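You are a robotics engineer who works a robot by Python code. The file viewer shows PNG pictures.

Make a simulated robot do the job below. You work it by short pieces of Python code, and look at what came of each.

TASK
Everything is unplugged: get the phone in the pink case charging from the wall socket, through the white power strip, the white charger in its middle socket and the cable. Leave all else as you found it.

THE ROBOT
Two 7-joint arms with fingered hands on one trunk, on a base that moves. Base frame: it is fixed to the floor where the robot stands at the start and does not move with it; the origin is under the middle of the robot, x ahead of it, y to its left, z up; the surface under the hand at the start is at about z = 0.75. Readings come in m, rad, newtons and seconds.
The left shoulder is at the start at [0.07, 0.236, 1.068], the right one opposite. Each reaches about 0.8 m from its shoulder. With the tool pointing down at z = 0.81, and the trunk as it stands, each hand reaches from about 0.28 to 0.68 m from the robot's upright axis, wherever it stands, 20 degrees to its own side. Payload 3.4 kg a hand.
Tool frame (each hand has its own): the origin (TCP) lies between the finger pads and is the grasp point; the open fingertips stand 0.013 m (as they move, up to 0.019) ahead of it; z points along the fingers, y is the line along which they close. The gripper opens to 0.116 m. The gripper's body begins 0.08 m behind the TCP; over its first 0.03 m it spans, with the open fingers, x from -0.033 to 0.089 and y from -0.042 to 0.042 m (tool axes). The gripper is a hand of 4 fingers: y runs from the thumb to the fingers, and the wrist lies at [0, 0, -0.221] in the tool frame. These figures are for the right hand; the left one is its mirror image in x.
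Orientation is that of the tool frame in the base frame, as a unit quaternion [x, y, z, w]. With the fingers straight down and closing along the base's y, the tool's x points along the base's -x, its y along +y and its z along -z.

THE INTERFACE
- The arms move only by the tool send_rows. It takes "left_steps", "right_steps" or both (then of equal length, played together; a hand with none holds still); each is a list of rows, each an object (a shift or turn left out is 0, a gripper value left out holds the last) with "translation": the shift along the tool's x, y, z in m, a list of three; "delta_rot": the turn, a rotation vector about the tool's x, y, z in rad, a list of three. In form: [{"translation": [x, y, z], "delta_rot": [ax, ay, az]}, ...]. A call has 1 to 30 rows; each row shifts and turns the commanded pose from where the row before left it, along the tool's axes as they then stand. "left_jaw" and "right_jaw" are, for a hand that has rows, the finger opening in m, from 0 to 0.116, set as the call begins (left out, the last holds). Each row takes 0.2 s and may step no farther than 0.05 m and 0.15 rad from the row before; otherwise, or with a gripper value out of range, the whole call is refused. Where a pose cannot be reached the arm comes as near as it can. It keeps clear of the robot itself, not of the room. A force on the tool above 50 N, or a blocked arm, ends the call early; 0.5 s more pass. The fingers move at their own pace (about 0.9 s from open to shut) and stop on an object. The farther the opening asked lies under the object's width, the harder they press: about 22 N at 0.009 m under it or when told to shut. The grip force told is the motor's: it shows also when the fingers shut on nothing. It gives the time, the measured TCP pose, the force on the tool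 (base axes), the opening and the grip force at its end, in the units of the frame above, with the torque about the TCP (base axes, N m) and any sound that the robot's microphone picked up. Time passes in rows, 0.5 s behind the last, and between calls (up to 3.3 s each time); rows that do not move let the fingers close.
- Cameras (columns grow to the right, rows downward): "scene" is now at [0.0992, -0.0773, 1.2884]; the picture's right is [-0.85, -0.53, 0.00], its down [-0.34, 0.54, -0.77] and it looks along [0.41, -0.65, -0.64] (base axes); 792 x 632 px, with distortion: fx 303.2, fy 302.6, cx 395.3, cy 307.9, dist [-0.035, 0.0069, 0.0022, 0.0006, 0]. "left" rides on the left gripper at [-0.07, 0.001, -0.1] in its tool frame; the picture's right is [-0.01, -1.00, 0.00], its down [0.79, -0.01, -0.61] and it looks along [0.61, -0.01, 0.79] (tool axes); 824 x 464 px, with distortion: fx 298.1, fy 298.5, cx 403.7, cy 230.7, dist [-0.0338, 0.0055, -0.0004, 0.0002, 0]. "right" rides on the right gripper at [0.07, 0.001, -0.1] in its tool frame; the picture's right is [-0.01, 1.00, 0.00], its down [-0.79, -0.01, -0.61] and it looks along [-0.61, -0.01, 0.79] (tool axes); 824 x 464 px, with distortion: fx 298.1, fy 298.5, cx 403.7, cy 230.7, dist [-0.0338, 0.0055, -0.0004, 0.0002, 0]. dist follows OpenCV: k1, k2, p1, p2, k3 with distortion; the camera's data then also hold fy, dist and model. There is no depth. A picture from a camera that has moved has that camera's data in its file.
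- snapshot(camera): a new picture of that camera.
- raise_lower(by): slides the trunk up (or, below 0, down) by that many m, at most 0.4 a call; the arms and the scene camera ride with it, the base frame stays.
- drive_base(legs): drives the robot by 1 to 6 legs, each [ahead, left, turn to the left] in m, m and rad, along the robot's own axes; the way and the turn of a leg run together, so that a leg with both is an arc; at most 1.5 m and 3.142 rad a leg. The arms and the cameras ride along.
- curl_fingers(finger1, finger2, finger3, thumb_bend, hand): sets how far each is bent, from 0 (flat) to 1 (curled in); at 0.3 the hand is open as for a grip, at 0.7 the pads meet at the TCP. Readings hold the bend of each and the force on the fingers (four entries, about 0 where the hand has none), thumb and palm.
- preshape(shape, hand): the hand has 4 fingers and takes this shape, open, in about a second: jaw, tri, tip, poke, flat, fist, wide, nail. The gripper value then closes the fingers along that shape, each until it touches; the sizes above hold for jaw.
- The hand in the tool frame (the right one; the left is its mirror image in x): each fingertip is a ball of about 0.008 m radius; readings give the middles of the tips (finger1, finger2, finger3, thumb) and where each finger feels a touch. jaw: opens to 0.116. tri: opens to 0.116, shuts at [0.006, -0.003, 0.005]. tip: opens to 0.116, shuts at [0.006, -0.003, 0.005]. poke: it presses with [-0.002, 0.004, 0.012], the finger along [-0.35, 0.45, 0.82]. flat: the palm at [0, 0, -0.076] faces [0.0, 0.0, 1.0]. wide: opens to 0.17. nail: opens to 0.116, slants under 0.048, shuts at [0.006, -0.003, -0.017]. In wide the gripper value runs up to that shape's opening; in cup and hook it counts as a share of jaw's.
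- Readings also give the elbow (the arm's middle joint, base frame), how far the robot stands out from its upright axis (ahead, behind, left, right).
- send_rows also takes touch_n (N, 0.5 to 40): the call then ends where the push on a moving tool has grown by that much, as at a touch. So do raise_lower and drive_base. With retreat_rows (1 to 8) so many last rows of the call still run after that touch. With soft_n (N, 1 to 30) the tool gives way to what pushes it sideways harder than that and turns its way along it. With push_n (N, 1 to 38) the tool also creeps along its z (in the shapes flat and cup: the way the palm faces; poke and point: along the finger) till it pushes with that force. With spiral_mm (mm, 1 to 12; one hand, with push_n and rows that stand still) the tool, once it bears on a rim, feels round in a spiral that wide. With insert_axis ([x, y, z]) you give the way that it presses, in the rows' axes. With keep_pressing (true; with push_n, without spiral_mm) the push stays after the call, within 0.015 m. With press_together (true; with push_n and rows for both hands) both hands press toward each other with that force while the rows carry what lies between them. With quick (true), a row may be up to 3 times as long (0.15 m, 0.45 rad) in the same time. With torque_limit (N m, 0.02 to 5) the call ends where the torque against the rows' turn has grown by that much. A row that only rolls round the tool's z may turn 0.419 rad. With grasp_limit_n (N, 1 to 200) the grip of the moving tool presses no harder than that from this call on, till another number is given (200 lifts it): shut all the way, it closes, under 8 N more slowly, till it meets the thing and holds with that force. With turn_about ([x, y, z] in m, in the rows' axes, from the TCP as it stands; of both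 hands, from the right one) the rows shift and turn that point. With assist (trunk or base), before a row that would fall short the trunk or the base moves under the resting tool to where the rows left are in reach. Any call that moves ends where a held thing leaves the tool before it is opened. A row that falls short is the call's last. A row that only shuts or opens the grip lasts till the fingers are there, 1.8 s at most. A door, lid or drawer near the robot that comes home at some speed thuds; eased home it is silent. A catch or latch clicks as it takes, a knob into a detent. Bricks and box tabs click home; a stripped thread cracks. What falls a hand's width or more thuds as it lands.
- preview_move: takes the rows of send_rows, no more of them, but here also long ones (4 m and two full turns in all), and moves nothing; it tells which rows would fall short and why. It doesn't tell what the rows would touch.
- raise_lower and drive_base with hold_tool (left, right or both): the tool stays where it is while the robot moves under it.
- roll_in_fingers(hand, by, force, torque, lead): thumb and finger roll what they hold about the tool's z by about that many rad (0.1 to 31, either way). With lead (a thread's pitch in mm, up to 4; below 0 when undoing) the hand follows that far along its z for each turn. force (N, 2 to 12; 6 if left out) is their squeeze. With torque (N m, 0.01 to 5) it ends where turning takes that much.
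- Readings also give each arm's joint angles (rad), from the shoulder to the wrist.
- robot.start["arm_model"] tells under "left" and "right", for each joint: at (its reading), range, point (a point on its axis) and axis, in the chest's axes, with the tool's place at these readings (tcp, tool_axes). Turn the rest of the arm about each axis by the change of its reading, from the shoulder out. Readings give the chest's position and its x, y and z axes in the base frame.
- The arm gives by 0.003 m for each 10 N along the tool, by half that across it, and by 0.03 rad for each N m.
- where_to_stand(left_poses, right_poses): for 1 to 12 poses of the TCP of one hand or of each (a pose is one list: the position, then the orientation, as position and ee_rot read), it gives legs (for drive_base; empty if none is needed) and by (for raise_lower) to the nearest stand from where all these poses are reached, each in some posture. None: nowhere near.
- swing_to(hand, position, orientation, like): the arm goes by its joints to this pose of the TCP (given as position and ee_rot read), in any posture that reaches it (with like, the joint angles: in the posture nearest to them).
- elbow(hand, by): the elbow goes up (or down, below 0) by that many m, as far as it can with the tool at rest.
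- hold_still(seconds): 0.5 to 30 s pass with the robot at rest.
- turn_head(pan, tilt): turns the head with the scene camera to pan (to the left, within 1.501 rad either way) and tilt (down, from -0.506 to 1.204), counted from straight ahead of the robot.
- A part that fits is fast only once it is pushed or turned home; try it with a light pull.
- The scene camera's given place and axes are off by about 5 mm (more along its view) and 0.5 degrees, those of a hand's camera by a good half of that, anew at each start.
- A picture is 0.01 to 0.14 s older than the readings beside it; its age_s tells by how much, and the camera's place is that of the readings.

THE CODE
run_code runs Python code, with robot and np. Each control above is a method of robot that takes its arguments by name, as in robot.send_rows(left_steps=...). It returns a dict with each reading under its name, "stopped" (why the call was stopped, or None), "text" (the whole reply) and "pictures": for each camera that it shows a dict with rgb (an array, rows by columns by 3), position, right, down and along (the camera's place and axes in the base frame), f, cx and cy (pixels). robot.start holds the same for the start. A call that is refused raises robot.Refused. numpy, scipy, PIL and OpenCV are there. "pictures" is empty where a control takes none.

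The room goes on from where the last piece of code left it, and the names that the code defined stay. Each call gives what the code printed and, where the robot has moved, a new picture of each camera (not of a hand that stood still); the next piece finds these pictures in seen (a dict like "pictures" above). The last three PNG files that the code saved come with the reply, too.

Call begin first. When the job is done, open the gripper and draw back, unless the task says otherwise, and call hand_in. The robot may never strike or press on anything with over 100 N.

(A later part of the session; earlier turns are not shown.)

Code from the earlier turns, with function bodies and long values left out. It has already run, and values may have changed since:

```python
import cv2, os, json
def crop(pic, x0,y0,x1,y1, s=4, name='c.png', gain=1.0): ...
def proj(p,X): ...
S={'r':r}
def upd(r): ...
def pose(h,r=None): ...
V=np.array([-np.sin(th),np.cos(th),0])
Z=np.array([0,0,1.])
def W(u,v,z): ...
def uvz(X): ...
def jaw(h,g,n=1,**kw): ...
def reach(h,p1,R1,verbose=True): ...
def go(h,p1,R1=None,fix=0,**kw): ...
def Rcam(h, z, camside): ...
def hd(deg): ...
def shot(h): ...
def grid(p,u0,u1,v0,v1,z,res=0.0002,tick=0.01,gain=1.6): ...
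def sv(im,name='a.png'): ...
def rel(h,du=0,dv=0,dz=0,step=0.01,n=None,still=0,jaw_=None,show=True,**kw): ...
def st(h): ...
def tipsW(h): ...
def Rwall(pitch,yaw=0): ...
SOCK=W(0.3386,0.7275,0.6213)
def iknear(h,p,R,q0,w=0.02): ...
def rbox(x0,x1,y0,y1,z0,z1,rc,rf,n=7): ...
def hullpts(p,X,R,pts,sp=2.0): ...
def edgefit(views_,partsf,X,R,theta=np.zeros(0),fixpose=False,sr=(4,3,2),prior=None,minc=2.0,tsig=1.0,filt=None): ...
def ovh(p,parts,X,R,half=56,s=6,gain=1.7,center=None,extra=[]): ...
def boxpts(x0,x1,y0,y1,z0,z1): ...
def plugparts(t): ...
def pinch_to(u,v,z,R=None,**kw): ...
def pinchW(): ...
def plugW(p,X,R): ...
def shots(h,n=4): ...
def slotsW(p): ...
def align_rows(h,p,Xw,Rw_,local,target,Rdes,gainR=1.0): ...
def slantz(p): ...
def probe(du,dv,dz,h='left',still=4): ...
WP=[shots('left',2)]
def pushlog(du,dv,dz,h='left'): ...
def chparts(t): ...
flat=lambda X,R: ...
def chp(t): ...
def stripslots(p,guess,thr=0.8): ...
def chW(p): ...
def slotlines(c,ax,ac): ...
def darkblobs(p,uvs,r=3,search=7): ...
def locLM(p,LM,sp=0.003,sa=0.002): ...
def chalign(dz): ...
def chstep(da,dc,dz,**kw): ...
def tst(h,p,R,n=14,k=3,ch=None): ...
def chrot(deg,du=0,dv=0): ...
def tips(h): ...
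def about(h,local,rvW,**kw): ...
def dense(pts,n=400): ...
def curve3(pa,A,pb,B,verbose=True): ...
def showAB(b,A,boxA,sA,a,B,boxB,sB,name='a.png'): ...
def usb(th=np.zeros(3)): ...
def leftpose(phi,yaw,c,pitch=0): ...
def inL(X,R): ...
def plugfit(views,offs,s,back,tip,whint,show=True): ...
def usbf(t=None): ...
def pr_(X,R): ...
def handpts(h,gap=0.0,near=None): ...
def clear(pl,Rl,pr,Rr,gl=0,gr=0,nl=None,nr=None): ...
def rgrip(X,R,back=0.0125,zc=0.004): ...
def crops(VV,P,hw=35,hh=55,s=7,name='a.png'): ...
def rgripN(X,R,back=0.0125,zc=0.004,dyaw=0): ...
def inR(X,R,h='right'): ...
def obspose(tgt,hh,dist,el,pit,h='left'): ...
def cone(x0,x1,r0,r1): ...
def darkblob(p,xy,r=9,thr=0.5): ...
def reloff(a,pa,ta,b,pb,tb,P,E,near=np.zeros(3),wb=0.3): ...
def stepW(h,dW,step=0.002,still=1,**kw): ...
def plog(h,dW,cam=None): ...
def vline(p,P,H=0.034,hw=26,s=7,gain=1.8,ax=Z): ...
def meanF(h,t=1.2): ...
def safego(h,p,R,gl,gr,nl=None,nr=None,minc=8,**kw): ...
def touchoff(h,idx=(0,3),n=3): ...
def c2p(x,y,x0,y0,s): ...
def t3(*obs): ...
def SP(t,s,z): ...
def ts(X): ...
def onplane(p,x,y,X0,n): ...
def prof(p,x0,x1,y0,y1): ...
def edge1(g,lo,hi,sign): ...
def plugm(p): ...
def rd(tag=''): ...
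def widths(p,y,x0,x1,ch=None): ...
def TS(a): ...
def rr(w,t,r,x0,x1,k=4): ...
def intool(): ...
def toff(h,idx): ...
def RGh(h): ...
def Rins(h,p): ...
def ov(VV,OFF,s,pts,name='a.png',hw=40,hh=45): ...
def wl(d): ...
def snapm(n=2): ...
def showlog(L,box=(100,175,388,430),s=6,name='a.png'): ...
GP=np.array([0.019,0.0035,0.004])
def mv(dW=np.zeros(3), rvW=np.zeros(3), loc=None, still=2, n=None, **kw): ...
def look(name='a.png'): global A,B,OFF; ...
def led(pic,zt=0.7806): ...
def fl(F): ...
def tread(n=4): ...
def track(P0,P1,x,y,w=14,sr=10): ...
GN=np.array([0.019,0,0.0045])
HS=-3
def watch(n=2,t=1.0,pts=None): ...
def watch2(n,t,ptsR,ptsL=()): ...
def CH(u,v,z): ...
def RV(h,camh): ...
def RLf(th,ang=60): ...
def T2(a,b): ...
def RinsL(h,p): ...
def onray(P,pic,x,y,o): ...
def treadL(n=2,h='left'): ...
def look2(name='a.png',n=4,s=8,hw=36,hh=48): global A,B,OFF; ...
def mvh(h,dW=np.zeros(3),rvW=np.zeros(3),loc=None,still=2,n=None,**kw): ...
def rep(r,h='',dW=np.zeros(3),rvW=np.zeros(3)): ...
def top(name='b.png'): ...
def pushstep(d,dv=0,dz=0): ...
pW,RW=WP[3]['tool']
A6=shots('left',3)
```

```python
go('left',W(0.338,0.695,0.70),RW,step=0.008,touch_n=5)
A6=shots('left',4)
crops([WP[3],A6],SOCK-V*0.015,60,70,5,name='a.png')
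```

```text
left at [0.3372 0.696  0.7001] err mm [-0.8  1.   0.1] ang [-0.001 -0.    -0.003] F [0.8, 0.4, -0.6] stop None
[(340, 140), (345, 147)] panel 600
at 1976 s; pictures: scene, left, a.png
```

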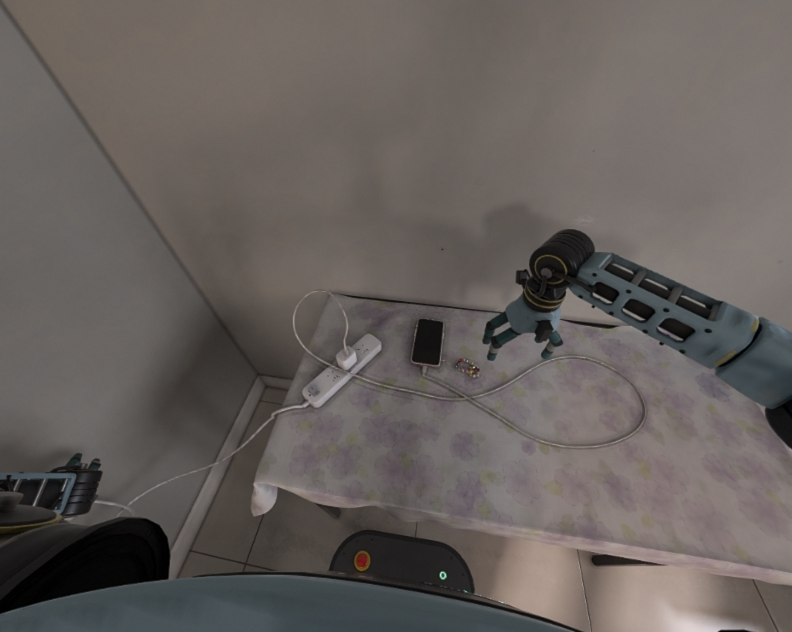

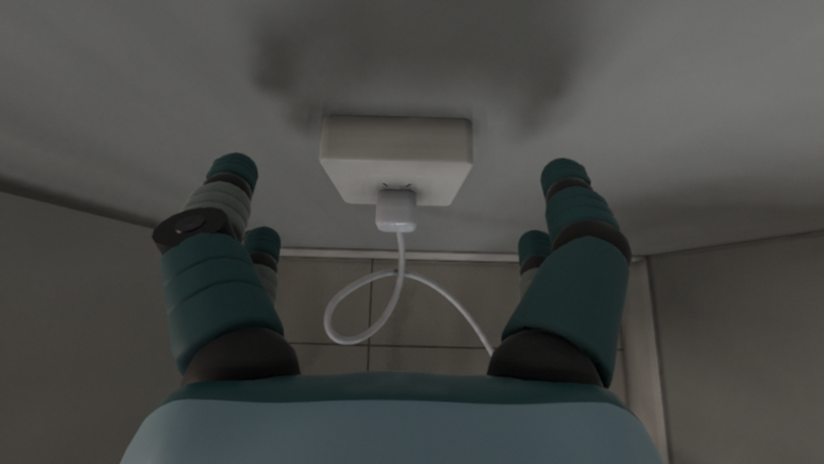

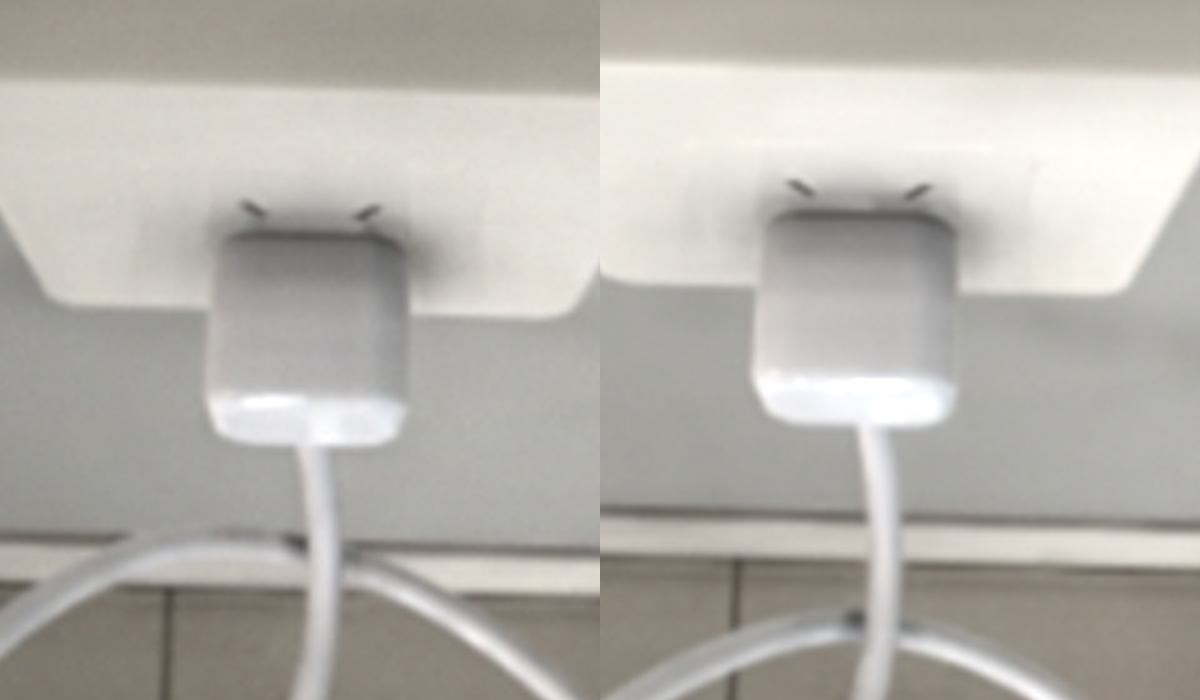

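```python
go('left',W(0.34,0.62,0.77),RW,step=0.012)
go('left',W(0.39,0.48,0.85),RW,step=0.02)
ims=[]
for pan,tilt in [(1.45,0.1),(0.4,0.1),(-0.6,0.3),(-1.45,0.3)]:
    r=upd(robot.turn_head(pan=pan,tilt=tilt)); P_=shots('scene',2); ims.append(P_)
f=lambda P_: np.clip(P_['rgb']*1.3,0,255).astype(np.uint8)
sv(np.hstack([f(ims[0]),f(ims[1])]),'a.png'); sv(np.hstack([f(ims[2]),f(ims[3])]),'b.png')
r=upd(robot.turn_head(pan=0.15,tilt=0.85))
```

```text
left at [0.3389 0.6177 0.7706] err mm [-1.1 -2.3  0.6] ang [-0.001 -0.    -0.003] F [0.6, -0.2, 0.5] stop None
left at [0.391  0.4809 0.85  ] err mm [1.  0.9 0. ] ang [0.005 0.003 0.004] F [0.2, -0.3, 0.0] stop None
at 1989 s; pictures: scene, left, a.png, b.png
```

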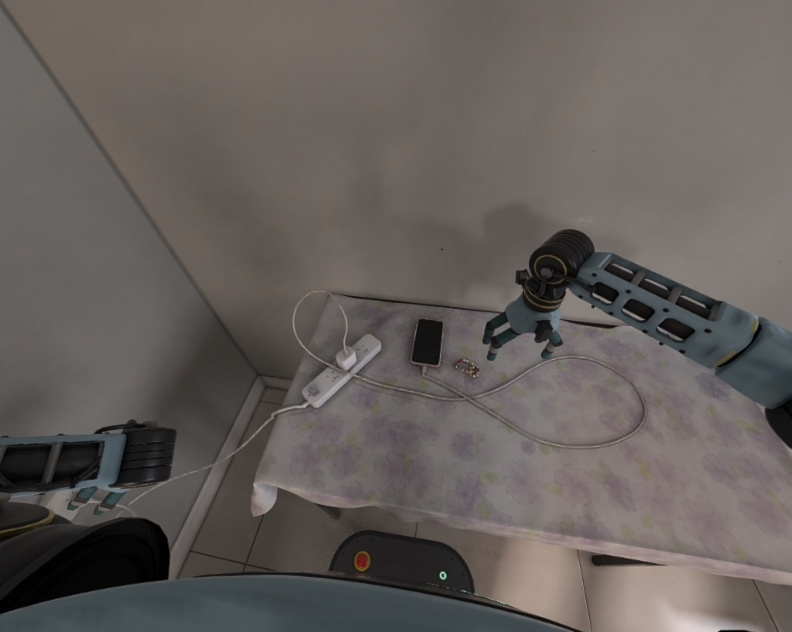

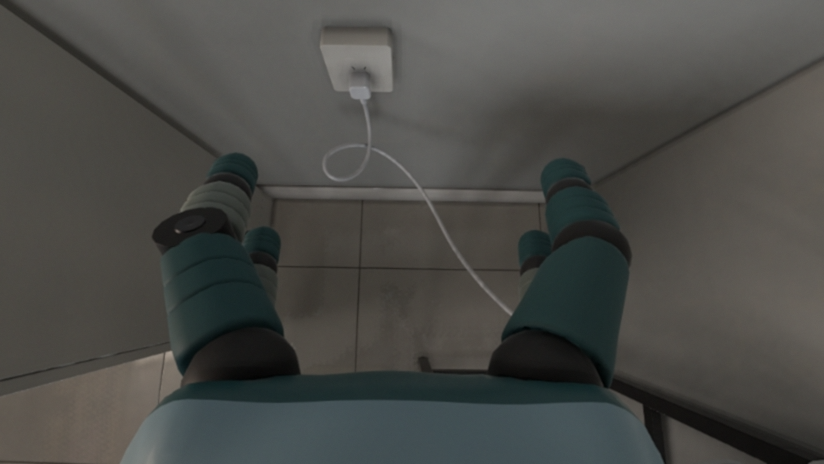

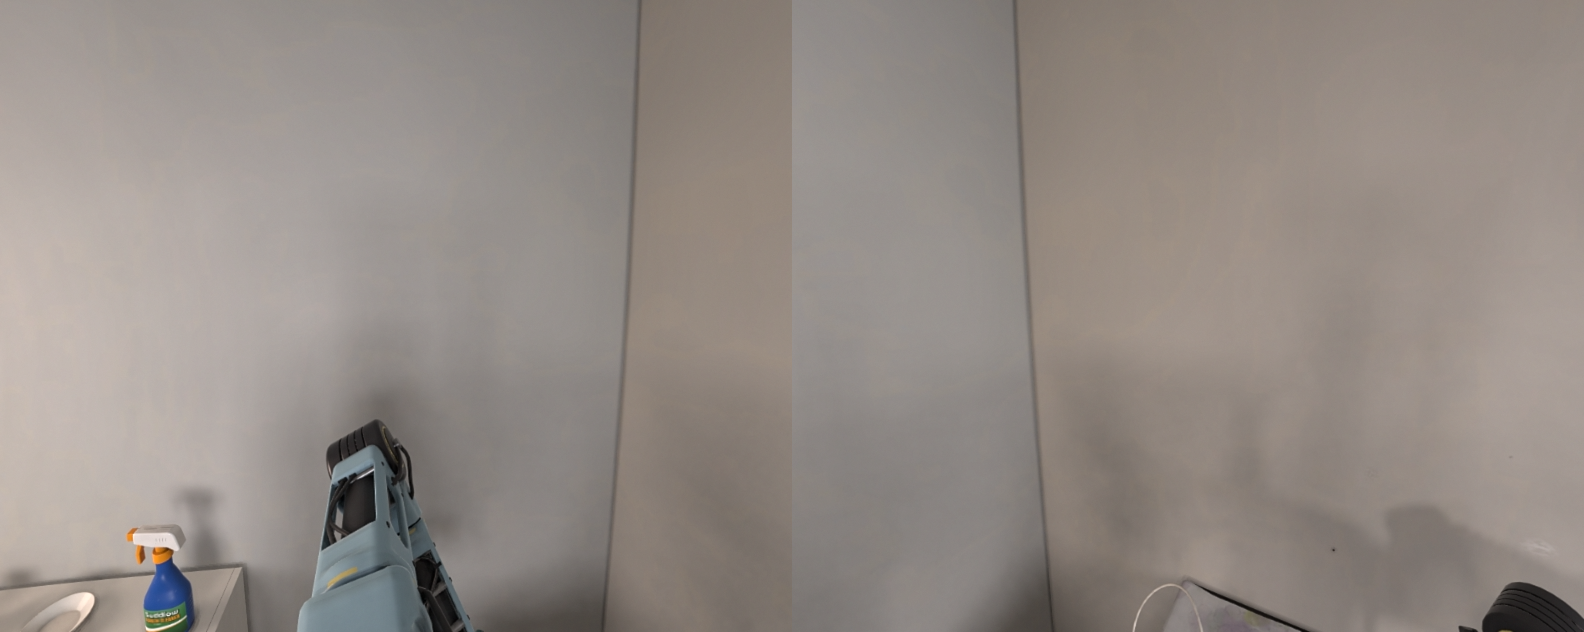

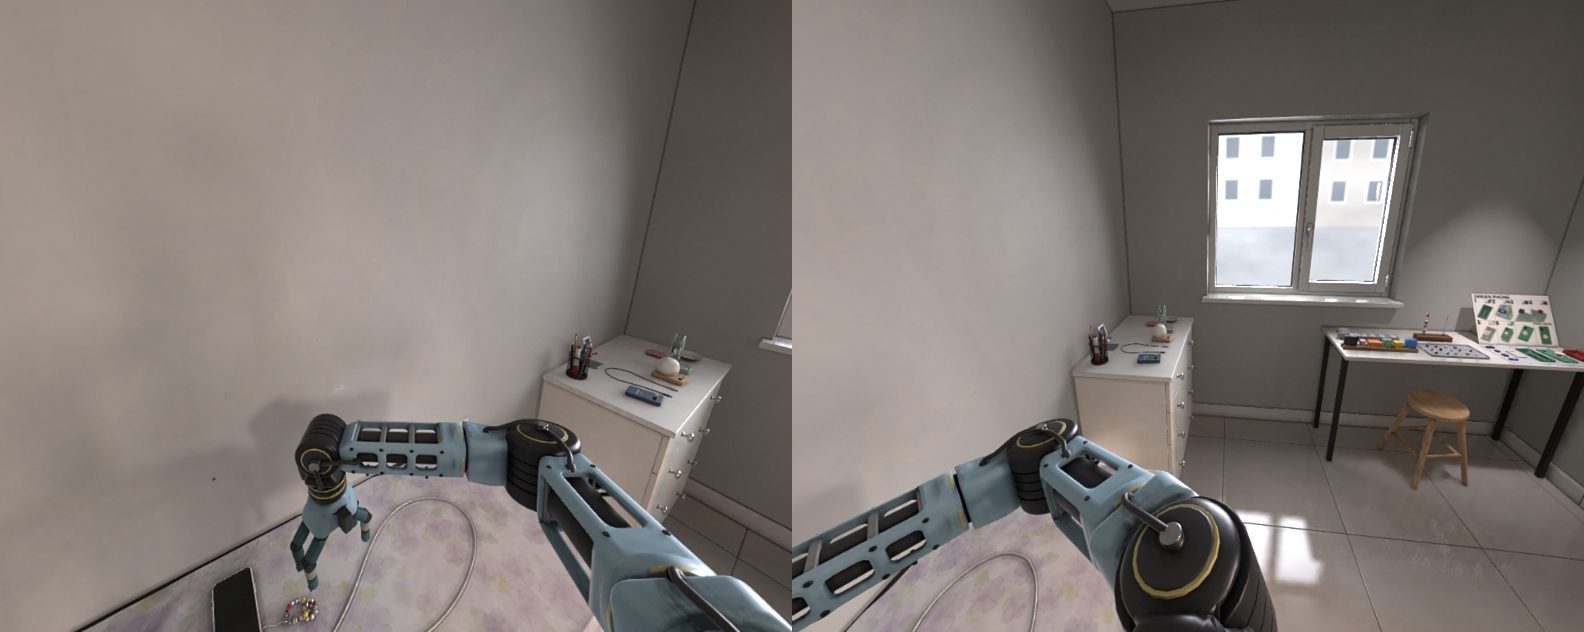

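```python
P1=shots('scene',4)
sv(grid(P1,0.55,0.90,-0.10,0.30,0.7806,res=0.0004,tick=0.02,gain=1.5))
print(S['r']['right_joint angles'], np.round(GN,4), np.round(GP,4), HS)
q=iknear('right',W(0.66,0.07,0.86),Rins(57,30),[0.62,0.1,-0.9,1.3,1.2,-0.85,-2.35])
print(reach('right',W(0.66,0.05,0.88),Rins(57,30)))
```

```text
[1.267, 0.724, -1.389, 1.649, -1.799, 1.566, -0.838] [0.019  0.     0.0045] [0.019  0.0035 0.004 ] -3
ik [ 0.14  0.09 -0.7   1.68  0.52 -0.72 -1.98] err 0.0 margin 0.49
True
at 1989 s; pictures: scene, a.png
```

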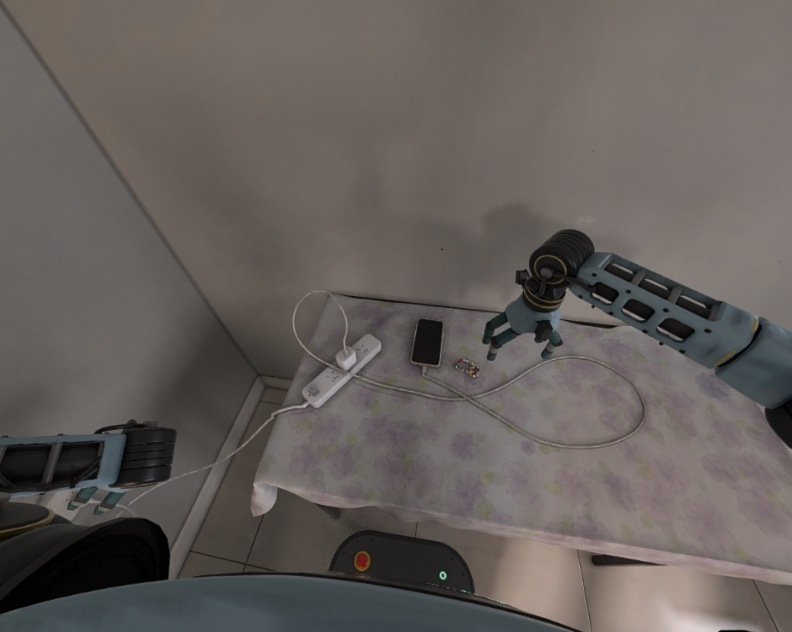

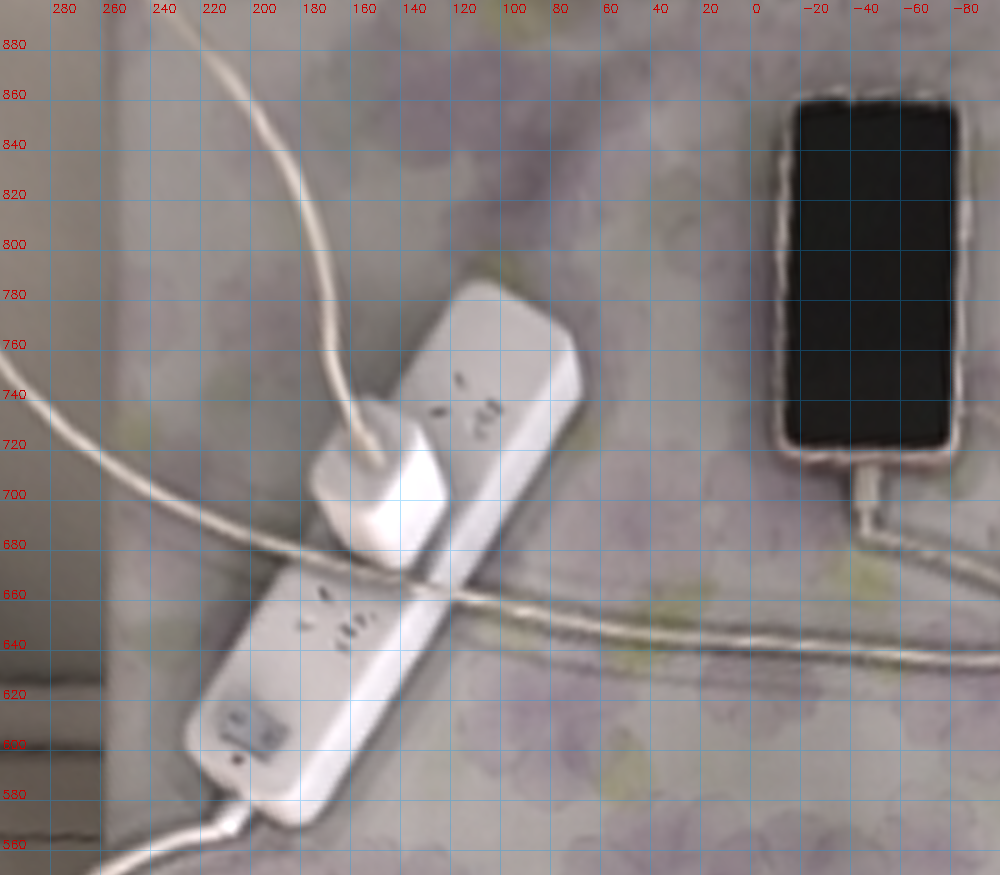

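```python
HS=-32
RS_=Rins(HS+90,30)
go('right',W(0.62,-0.04,0.93),RS_,step=0.015,astep=0.1,jaw=0.08)
print(S['r']['right_joint angles'], np.round(uvz(np.array(S['r']['right_elbow'])),2))
tst('right',W(0.69,0.13,0.82),RS_,n=8,k=3)
```

```text
right at [ 0.6191 -0.0416  0.9289] err mm [-0.9 -1.6 -1.1] ang [0.002 0.001 0.   ] F [0.2, -0.4, -0.8] stop None
[0.408, 0.82, -0.997, 2.187, -2.522, 0.609, 1.749] [ 0.36 -0.47  1.04]
    [(0.53, [1.0, 0.1, -1.8, 1.3, -0.1, -0.3, -0.2], [0.5, -0.29, 1.07]), (0.47, [1.2, 0.1, -2.0, 1.3, -0.3, -0.3, 0.2], [0.51, -0.27, 1.1]), (0.18, [0.2, -0.2, -0.6, 1.3, -2.6, 0.6, 0.8], [0.34, -0.21, 0.97])]
at 1995 s; pictures: scene, right
```

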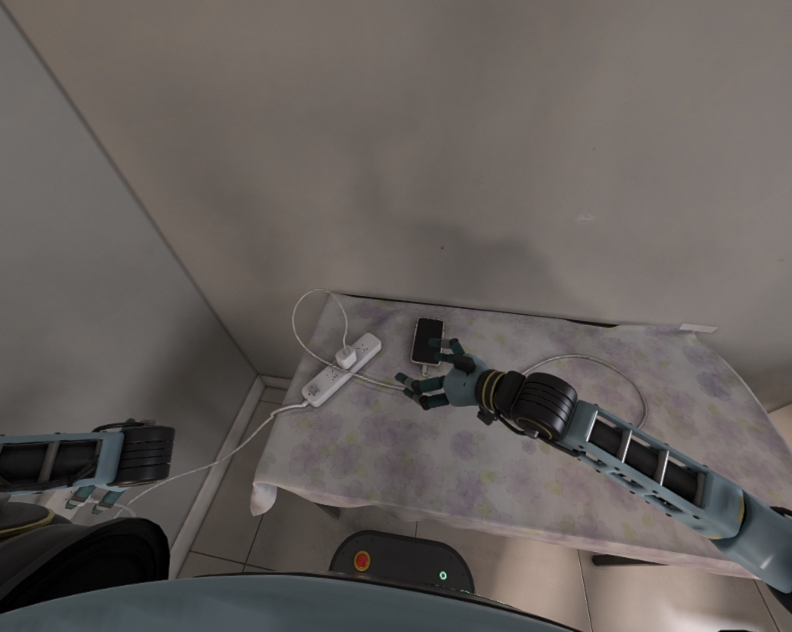

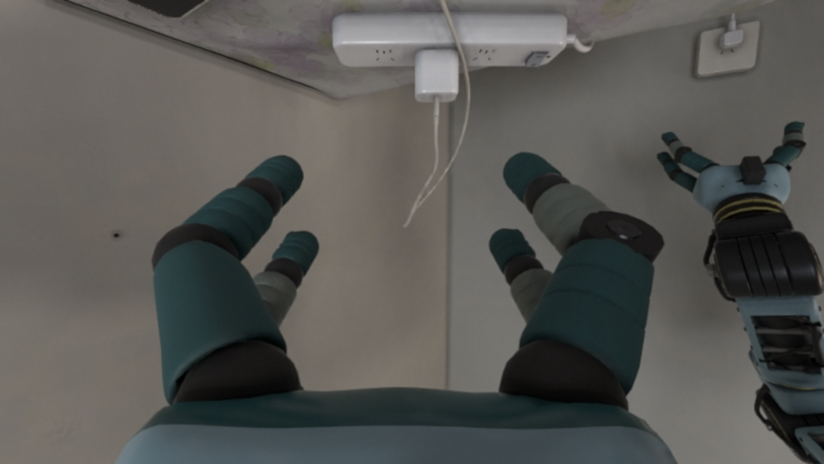

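```python
go('right',W(0.655,0.07,0.86),RS_,step=0.012)
B1=shots('right',3)
go('right',W(0.668,0.092,0.83),RS_,step=0.006,touch_n=3)
B2=shots('right',4); print(np.round(uvz(B2['position']),3))
def cropflip(P_,X,hw,hh,s,gain=1.5):
    x,y=proj(P_,X); x=int(x);y=int(y)
    M=np.float32([[s,0,-(x-hw-0.5)*s-0.5],[0,s,-(y-hh-0.5)*s-0.5]])
    return np.clip(cv2.warpAffine(P_['rgb'],M,(2*hw*s,2*hh*s),flags=cv2.INTER_CUBIC)*gain,0,255).astype(np.uint8)[::-1,::-1]
sv(np.ascontiguousarray(cropflip(B2,W(0.695,0.137,0.82),110,90,5)))
```

```text
right at [0.654  0.069  0.8599] err mm [-1.  -1.  -0.1] ang [ 0.004 -0.    -0.001] F [0.6, -0.2, -1.1] stop None
right at [0.6675 0.0932 0.8293] err mm [-0.5  1.2 -0.7] ang [-0.003  0.    -0.004] F [0.0, -0.3, -0.3] stop None
[ 0.602 -0.01   0.821]
at 2000 s; pictures: scene, right, a.png
```

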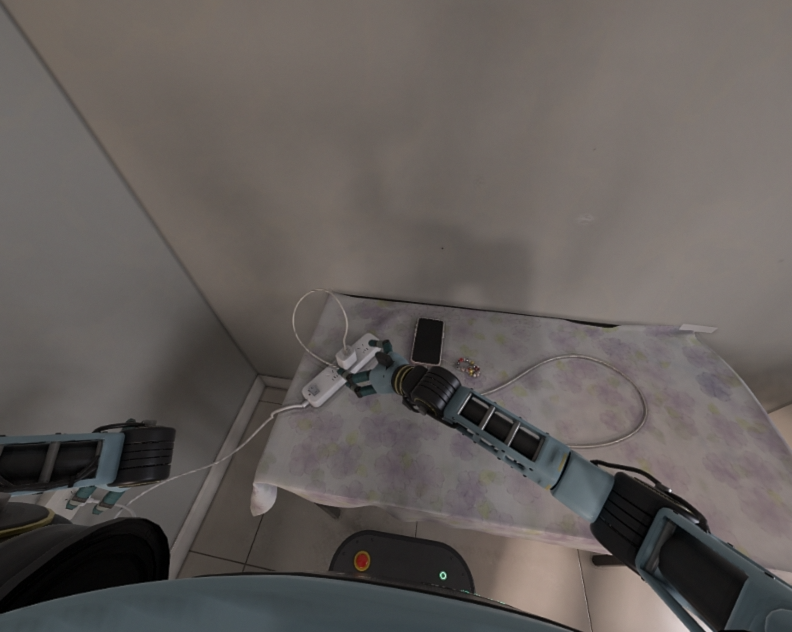

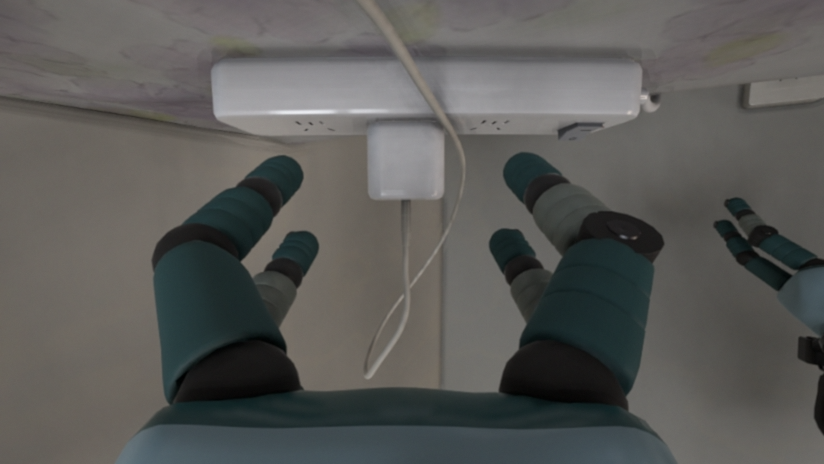

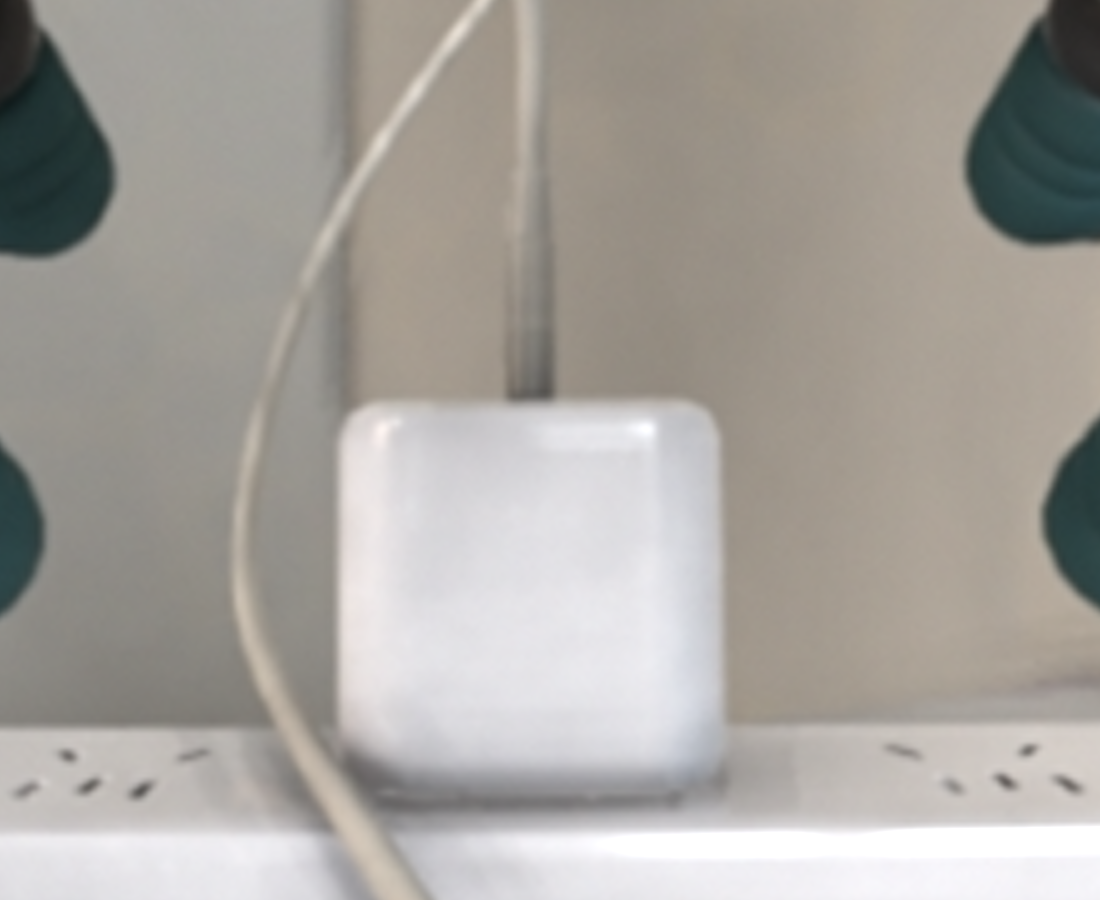

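```python
go('right',W(0.685,0.119,0.845),RS_,step=0.005,touch_n=3)
B3=shots('right',5); print(np.round(uvz(B3['position']),3))
sv(np.ascontiguousarray(np.hstack([cropflip(B3,W(0.695,0.137,0.825),50,50,7),cropflip(B1,W(0.695,0.137,0.825),40,50,7)])))
```

```text
right at [0.6868 0.1185 0.8444] err mm [ 1.8 -0.5 -0.6] ang [ 0.001  0.004 -0.   ] F [0.2, -0.3, 0.0] stop None
[0.62  0.017 0.836]
at 2002 s; pictures: scene, right, a.png
```

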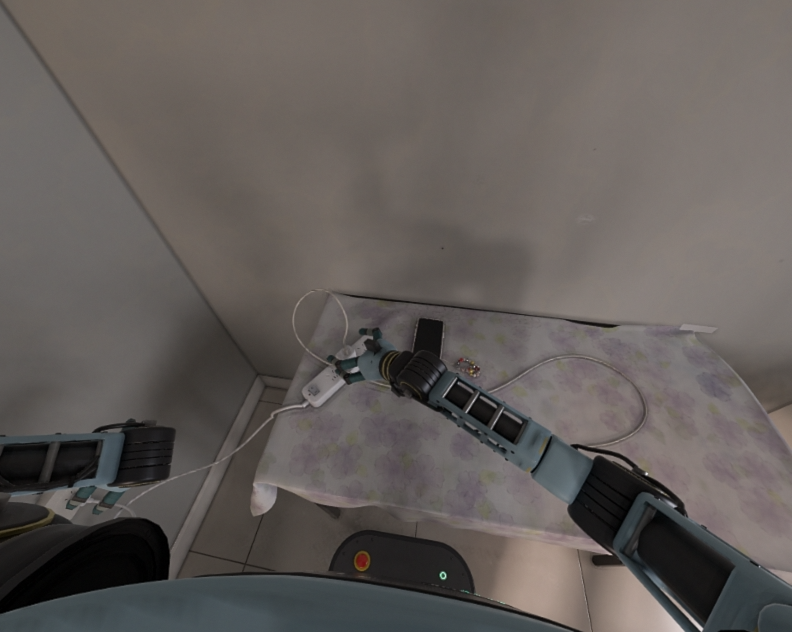

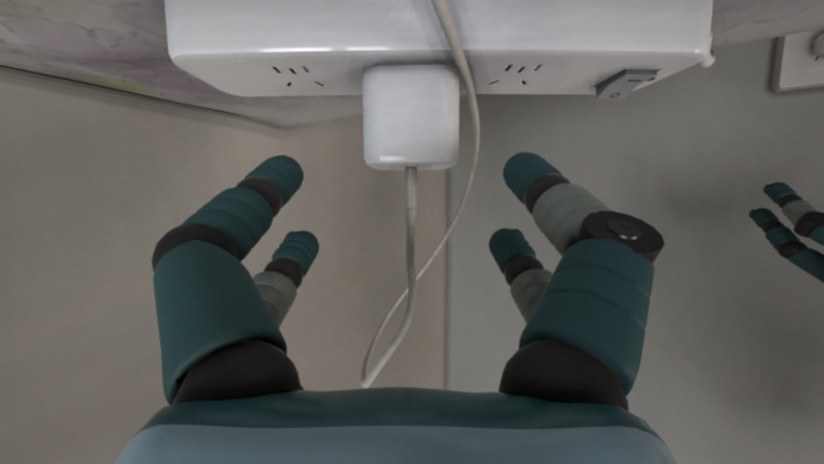

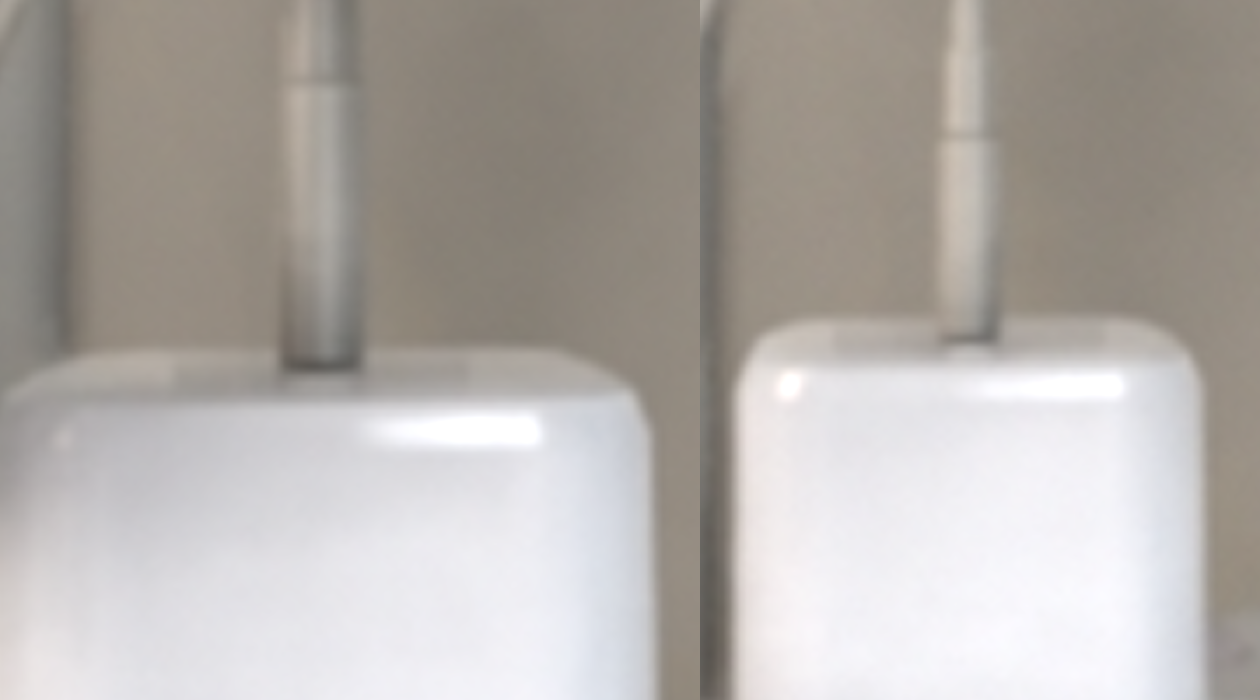

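```python
import linecache
ks=sorted([k for k in linecache.cache if k.startswith('code')],key=lambda k:int(k[4:]))
go('right',W(0.655,0.07,0.87),RS_,step=0.008)
go('right',W(0.62,-0.04,0.97),RS_,step=0.015)
r=upd(robot.raise_lower(by=-0.12,hold_tool='both')); print(r['stopped'],np.round(uvz(np.array(r['chest position'])),3)); st('left'); st('right')
print(np.round(uvz(np.array(r['left_elbow'])),2),np.round(uvz(np.array(r['right_elbow'])),2))
tst('left',W(0.339,0.69,0.605),Rwall(12,0),n=10,k=3)
print(reach('left',W(0.339,0.655,0.66),Rwall(15,0)))
```

```text
right at [0.6532 0.0711 0.8705] err mm [-1.8  1.1  0.5] ang [0.002 0.    0.005] F [0.4, 0.3, -0.3] stop None
right at [ 0.6192 -0.0414  0.9703] err mm [-0.8 -1.4  0.3] ang [-0.003  0.002  0.001] F [0.1, 0.1, 0.2] stop None
None [ 0.195 -0.048  1.162]
left uvz=[391.  481.5 850.5] F=[0.1 0.8 0.9] T=[-0.04 -0.02 -0.02] gap=0.1152 gf=0.0 ff=[0.0, 0.0, 0.0, 0.1, 0.0, 0.1] stop=None
     left hand out of reach, approached as far as the arm can : row 1
     stops so far : 1, the hardest at 53 N
right uvz=[619.3 -41.7 970.8] F=[ 0.6 -0.3  0.6] T=[ 0.01  0.03 -0.03] gap=0.0808 gf=0.0 ff=[0.1, 0.0, 0.0, 0.0, 0.1, 0.0] stop=None
     stops so far : 1, the hardest at 53 N
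[0.24 0.45 1.22] [ 0.39 -0.47  1.  ]
    []
True
at 2008 s; pictures: scene, right
```

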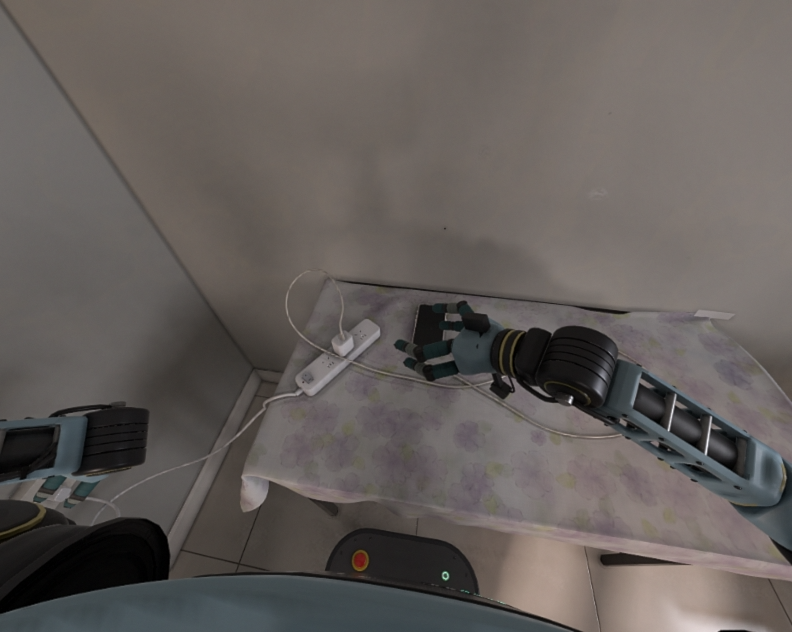

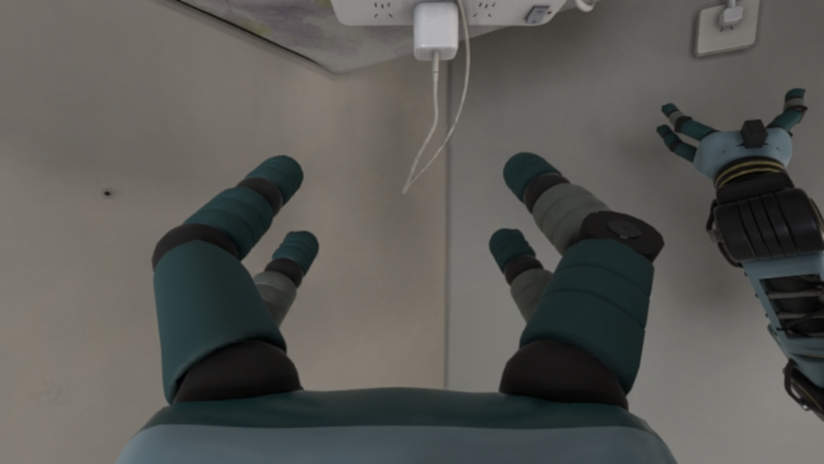

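```python
go('left',W(0.339,0.63,0.72),Rwall(20,0),step=0.015)
r=upd(robot.raise_lower(by=-0.09,hold_tool='both')); print(r['stopped'],np.round(uvz(np.array(r['chest position'])),3)); st('left'); st('right')
print(np.round(uvz(np.array(r['left_elbow'])),2),np.round(uvz(np.array(r['right_elbow'])),2), r['left_joint angles'])
go('left',W(0.339,0.655,0.655),Rwall(12,0),step=0.01)
A7=shots('left',3)
crops([A6,A7],SOCK-V*0.015,60,70,5,name='a.png')
```

```text
left at [0.3352 0.6317 0.7204] err mm [-3.8  1.7  0.4] ang [-0.006  0.001  0.002] F [-0.4, 0.3, -0.6] stop None
None [ 0.196 -0.049  1.068]
left uvz=[336.2 630.2 717.4] F=[0.  0.2 0.5] T=[ 0.03 -0.03 -0.01] gap=0.1152 gf=0.1 ff=[0.0, 0.0, 0.0, 0.1, 0.0, 0.0] stop=None
     stops so far : 1, the hardest at 53 N
right uvz=[620.1 -40.3 970.6] F=[ 0.1 -0.4 -0.7] T=[-0.01 -0.03 -0.01] gap=0.0808 gf=0.1 ff=[0.1, 0.0, 0.0, 0.0, 0.0, 0.1] stop=None
     stops so far : 1, the hardest at 53 N
[0.26 0.46 1.09] [ 0.43 -0.46  0.94] [0.248, 1.745, -1.55, 1.97, 0.096, -1.459, -1.836]
left at [0.3383 0.6562 0.6565] err mm [-0.7  1.2  1.5] ang [ 0.003 -0.004 -0.003] F [-0.2, 0.1, -1.2] stop None
[(345, 147), (344, 120)] panel 600
at 2015 s; pictures: scene, left, a.png
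```

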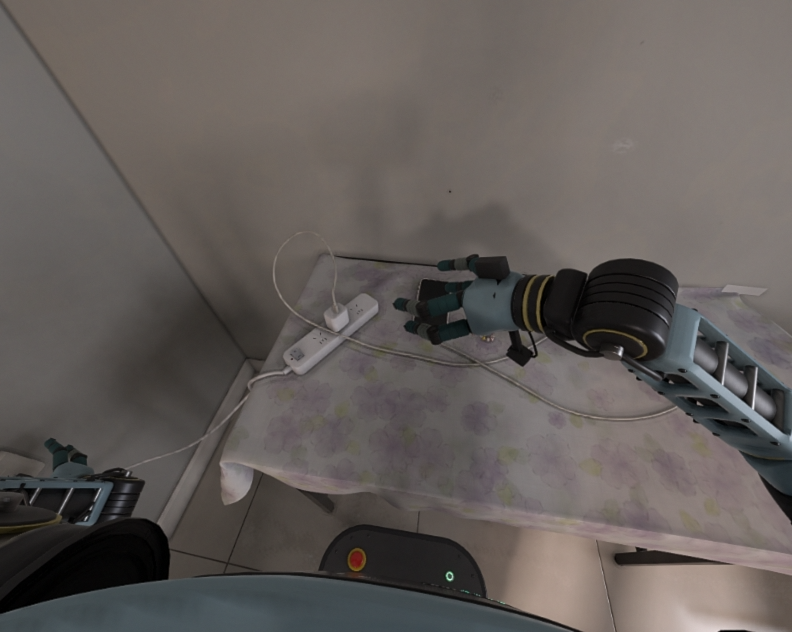

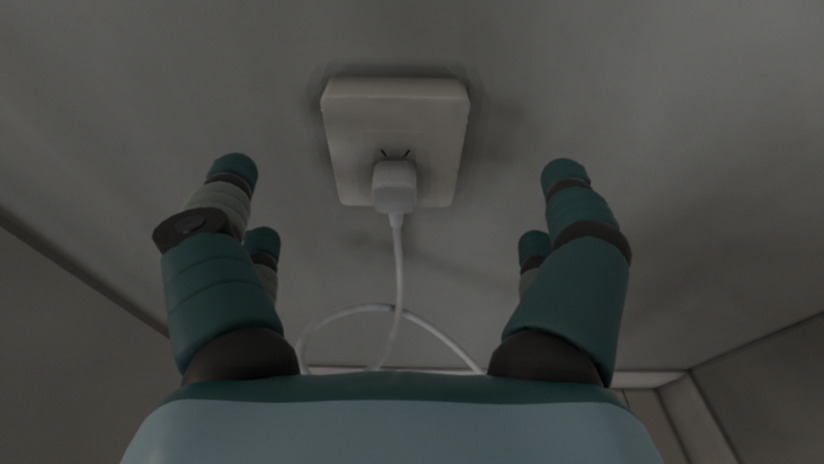

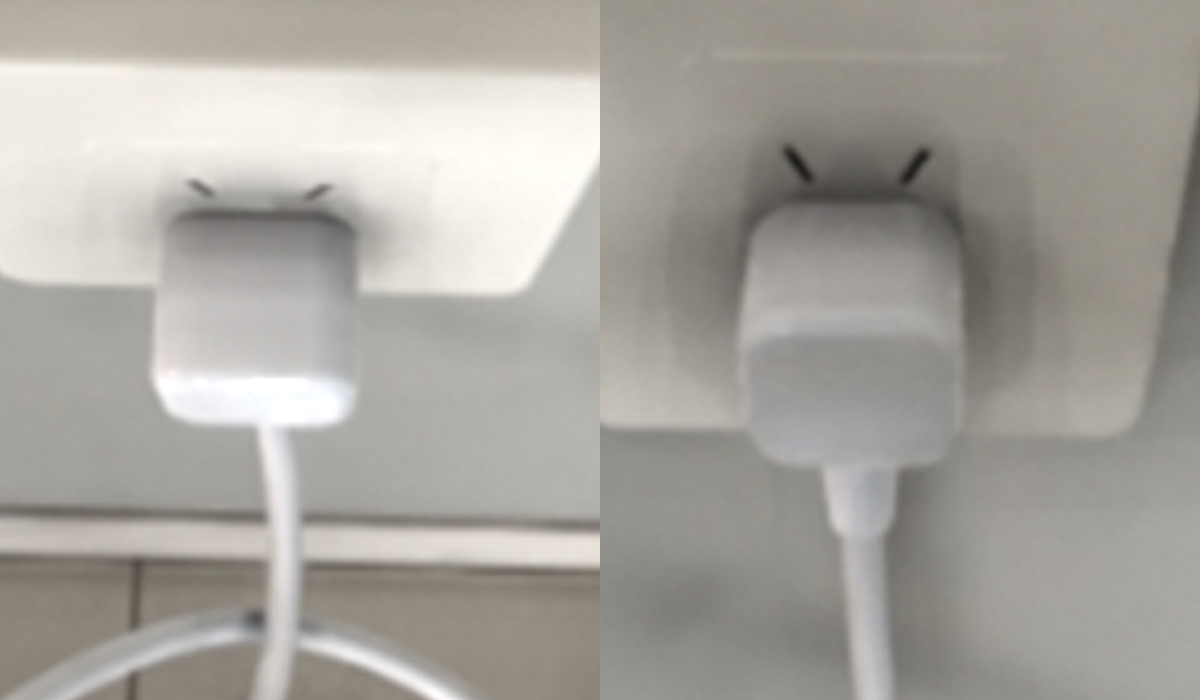

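```python
PB=t3((A6,255,400,345,147,5),(A7,255,398,344,120,5))
r=jaw('left',0.0,n=3)
Rw=Rwall(4,0)
go('left',PB-V*0.02-Rw.apply([0.019,0,0.013]),Rw,step=0.006,fix=1); print(tipsW('left'))
r=rel('left',0,0.03,0,step=0.001,touch_n=3); print(tipsW('left'), r.get('left_touch'))
b=shots('left',2); crop(b,320,130,480,310,5,'a.png',2.0)
```

```text
[332.  706.1 619.2] [[np.float64(0.3), np.float64(0.0)], [np.float64(-0.3), np.float64(-0.0)]]
left at [0.3313 0.6747 0.6403] err mm [-0.7  0.2  1.3] ang [ 0.    -0.002  0.   ] F [0.8, -1.8, 0.4] stop None
[[325.3 681.1 658.6]
 [327.  678.4 621.2]
 [337.4 677.5 620.7]
 [334.1 680.3 658.6]]
left uvz=[331.  693.6 640.2] F=[ 0.5 -1.7  0.5] T=[-0.02 -0.03 -0.01] gap=0.0001 gf=21.8 ff=[0.1, 0.0, 0.1, 0.0, 0.0, 0.0] stop=stopped in row 22 (left hand): the force on the tool changed by as much as was asked; the commanded pose now lies on the row's line, as far along as the tool got
     stops so far : 1, the hardest at 53 N
     stopped in row 22 (left hand) : the force on the tool changed by as much as was asked; the commanded pose now lies on the row's line, as far along as the tool got
[[325.  700.  658.5]
 [328.4 696.4 621.1]
 [337.1 696.3 620.6]
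 [333.8 699.2 658.5]] None
at 2028 s; pictures: scene, left, a.png
```

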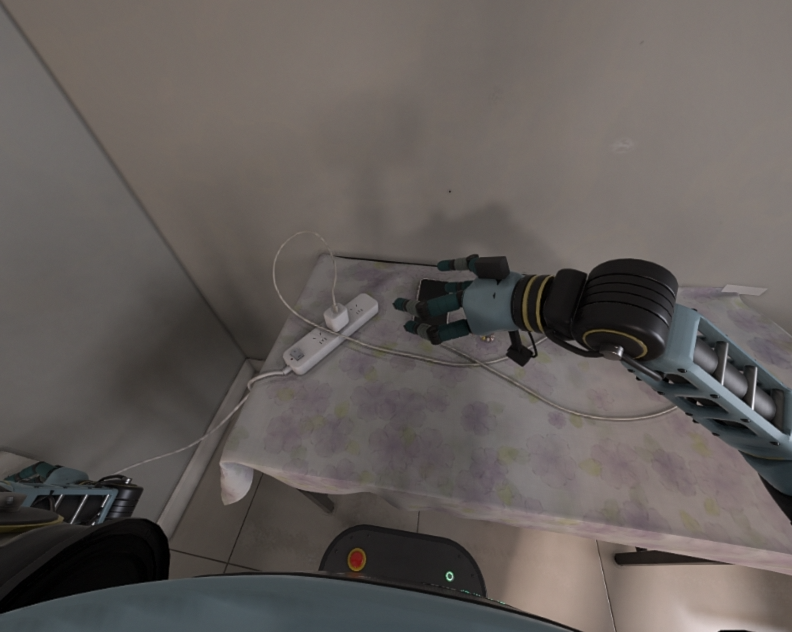

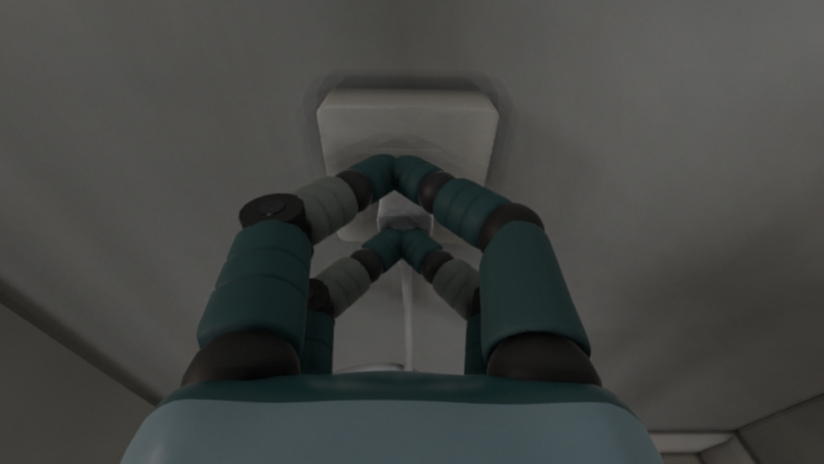

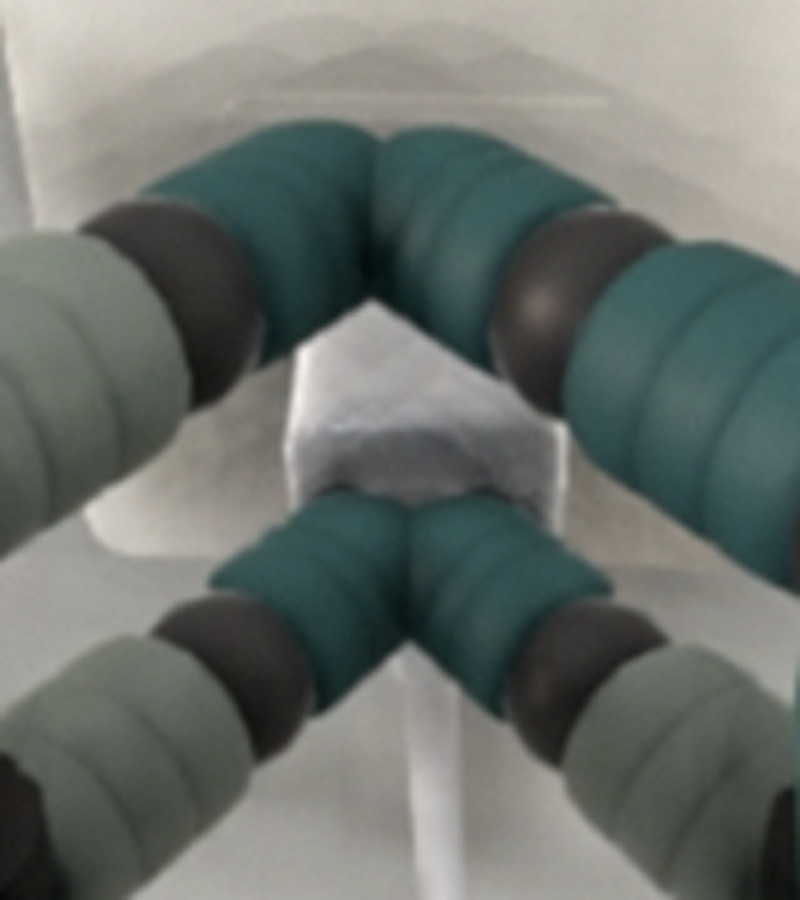

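```python
def ledscene():
    P_=shot('scene'); x,y=proj(P_,W(0.597,0.204,0.7806)); x=int(round(x));y=int(round(y))
    sub=P_['rgb'][y-6:y+7,x-6:x+7].astype(float); sc=sub[...,0]-0.5*(sub[...,1]+sub[...,2]); j,i=np.unravel_index(sc.argmax(),sc.shape); return np.round(sub[j,i]).tolist()
rel('left',0.001,0,0,show=False)
for i in range(10):
    r=rel('left',0,0.003,0,step=0.0015,still=2,show=False); F=uvz(r['left_mean force'])
    print(np.round(F,1),np.round(uvz(r['left_position'])*1000,1),tipsW('left')[1:3,1],r['left_finger forces'],r['stopped'],r.get('heard'),ledscene())
    if F[1]<-28 or r['stopped']: break
b=shots('left',2); crop(b,320,130,480,310,5,'a.png',2.0)
r=rel('left',0,-0.05,0,step=0.005); print(r.get('heard'))
```

```text
[-1.5 -5.7  0.1] [331.3 693.7 640.3] [696.1 696.4] [0.0, 0.0, 0.1, 0.1, 0.0, 0.1] None None [137.0, 126.0, 124.0]
[ -2.7 -10.2  -1.7] [331.8 693.3 640.7] [695.6 695.9] [0.0, 0.0, 0.0, 0.0, 0.0, 0.0] None None [132.0, 121.0, 119.0]
[ -3.4 -16.1   0.9] [331.9 693.4 640.7] [695.8 696.1] [0.1, 0.0, 0.0, 0.0, 0.0, 0.0] None None [79.0, 68.0, 67.0]
[ -3.4 -24.6   1.4] [331.9 694.5 640.2] [696.8 697.2] [0.0, 0.1, 0.1, 0.1, 0.0, 0.0] None None [66.0, 55.0, 55.0]
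[ -3.8 -30.9   1.6] [331.9 694.9 640.2] [697.  696.8] [0.0, 0.0, 0.0, 0.1, 0.1, 0.0] None None [138.0, 128.0, 125.0]
left uvz=[332.4 657.6 640.9] F=[ 0.2  0.1 -0.1] T=[ 0.01 -0.02  0.  ] gap=0.0001 gf=22.5 ff=[0.0, 0.1, 0.0, 0.1, 0.0, 0.0] stop=None
     stops so far : 1, the hardest at 53 N
None
at 2036 s; pictures: scene, left, a.png
```

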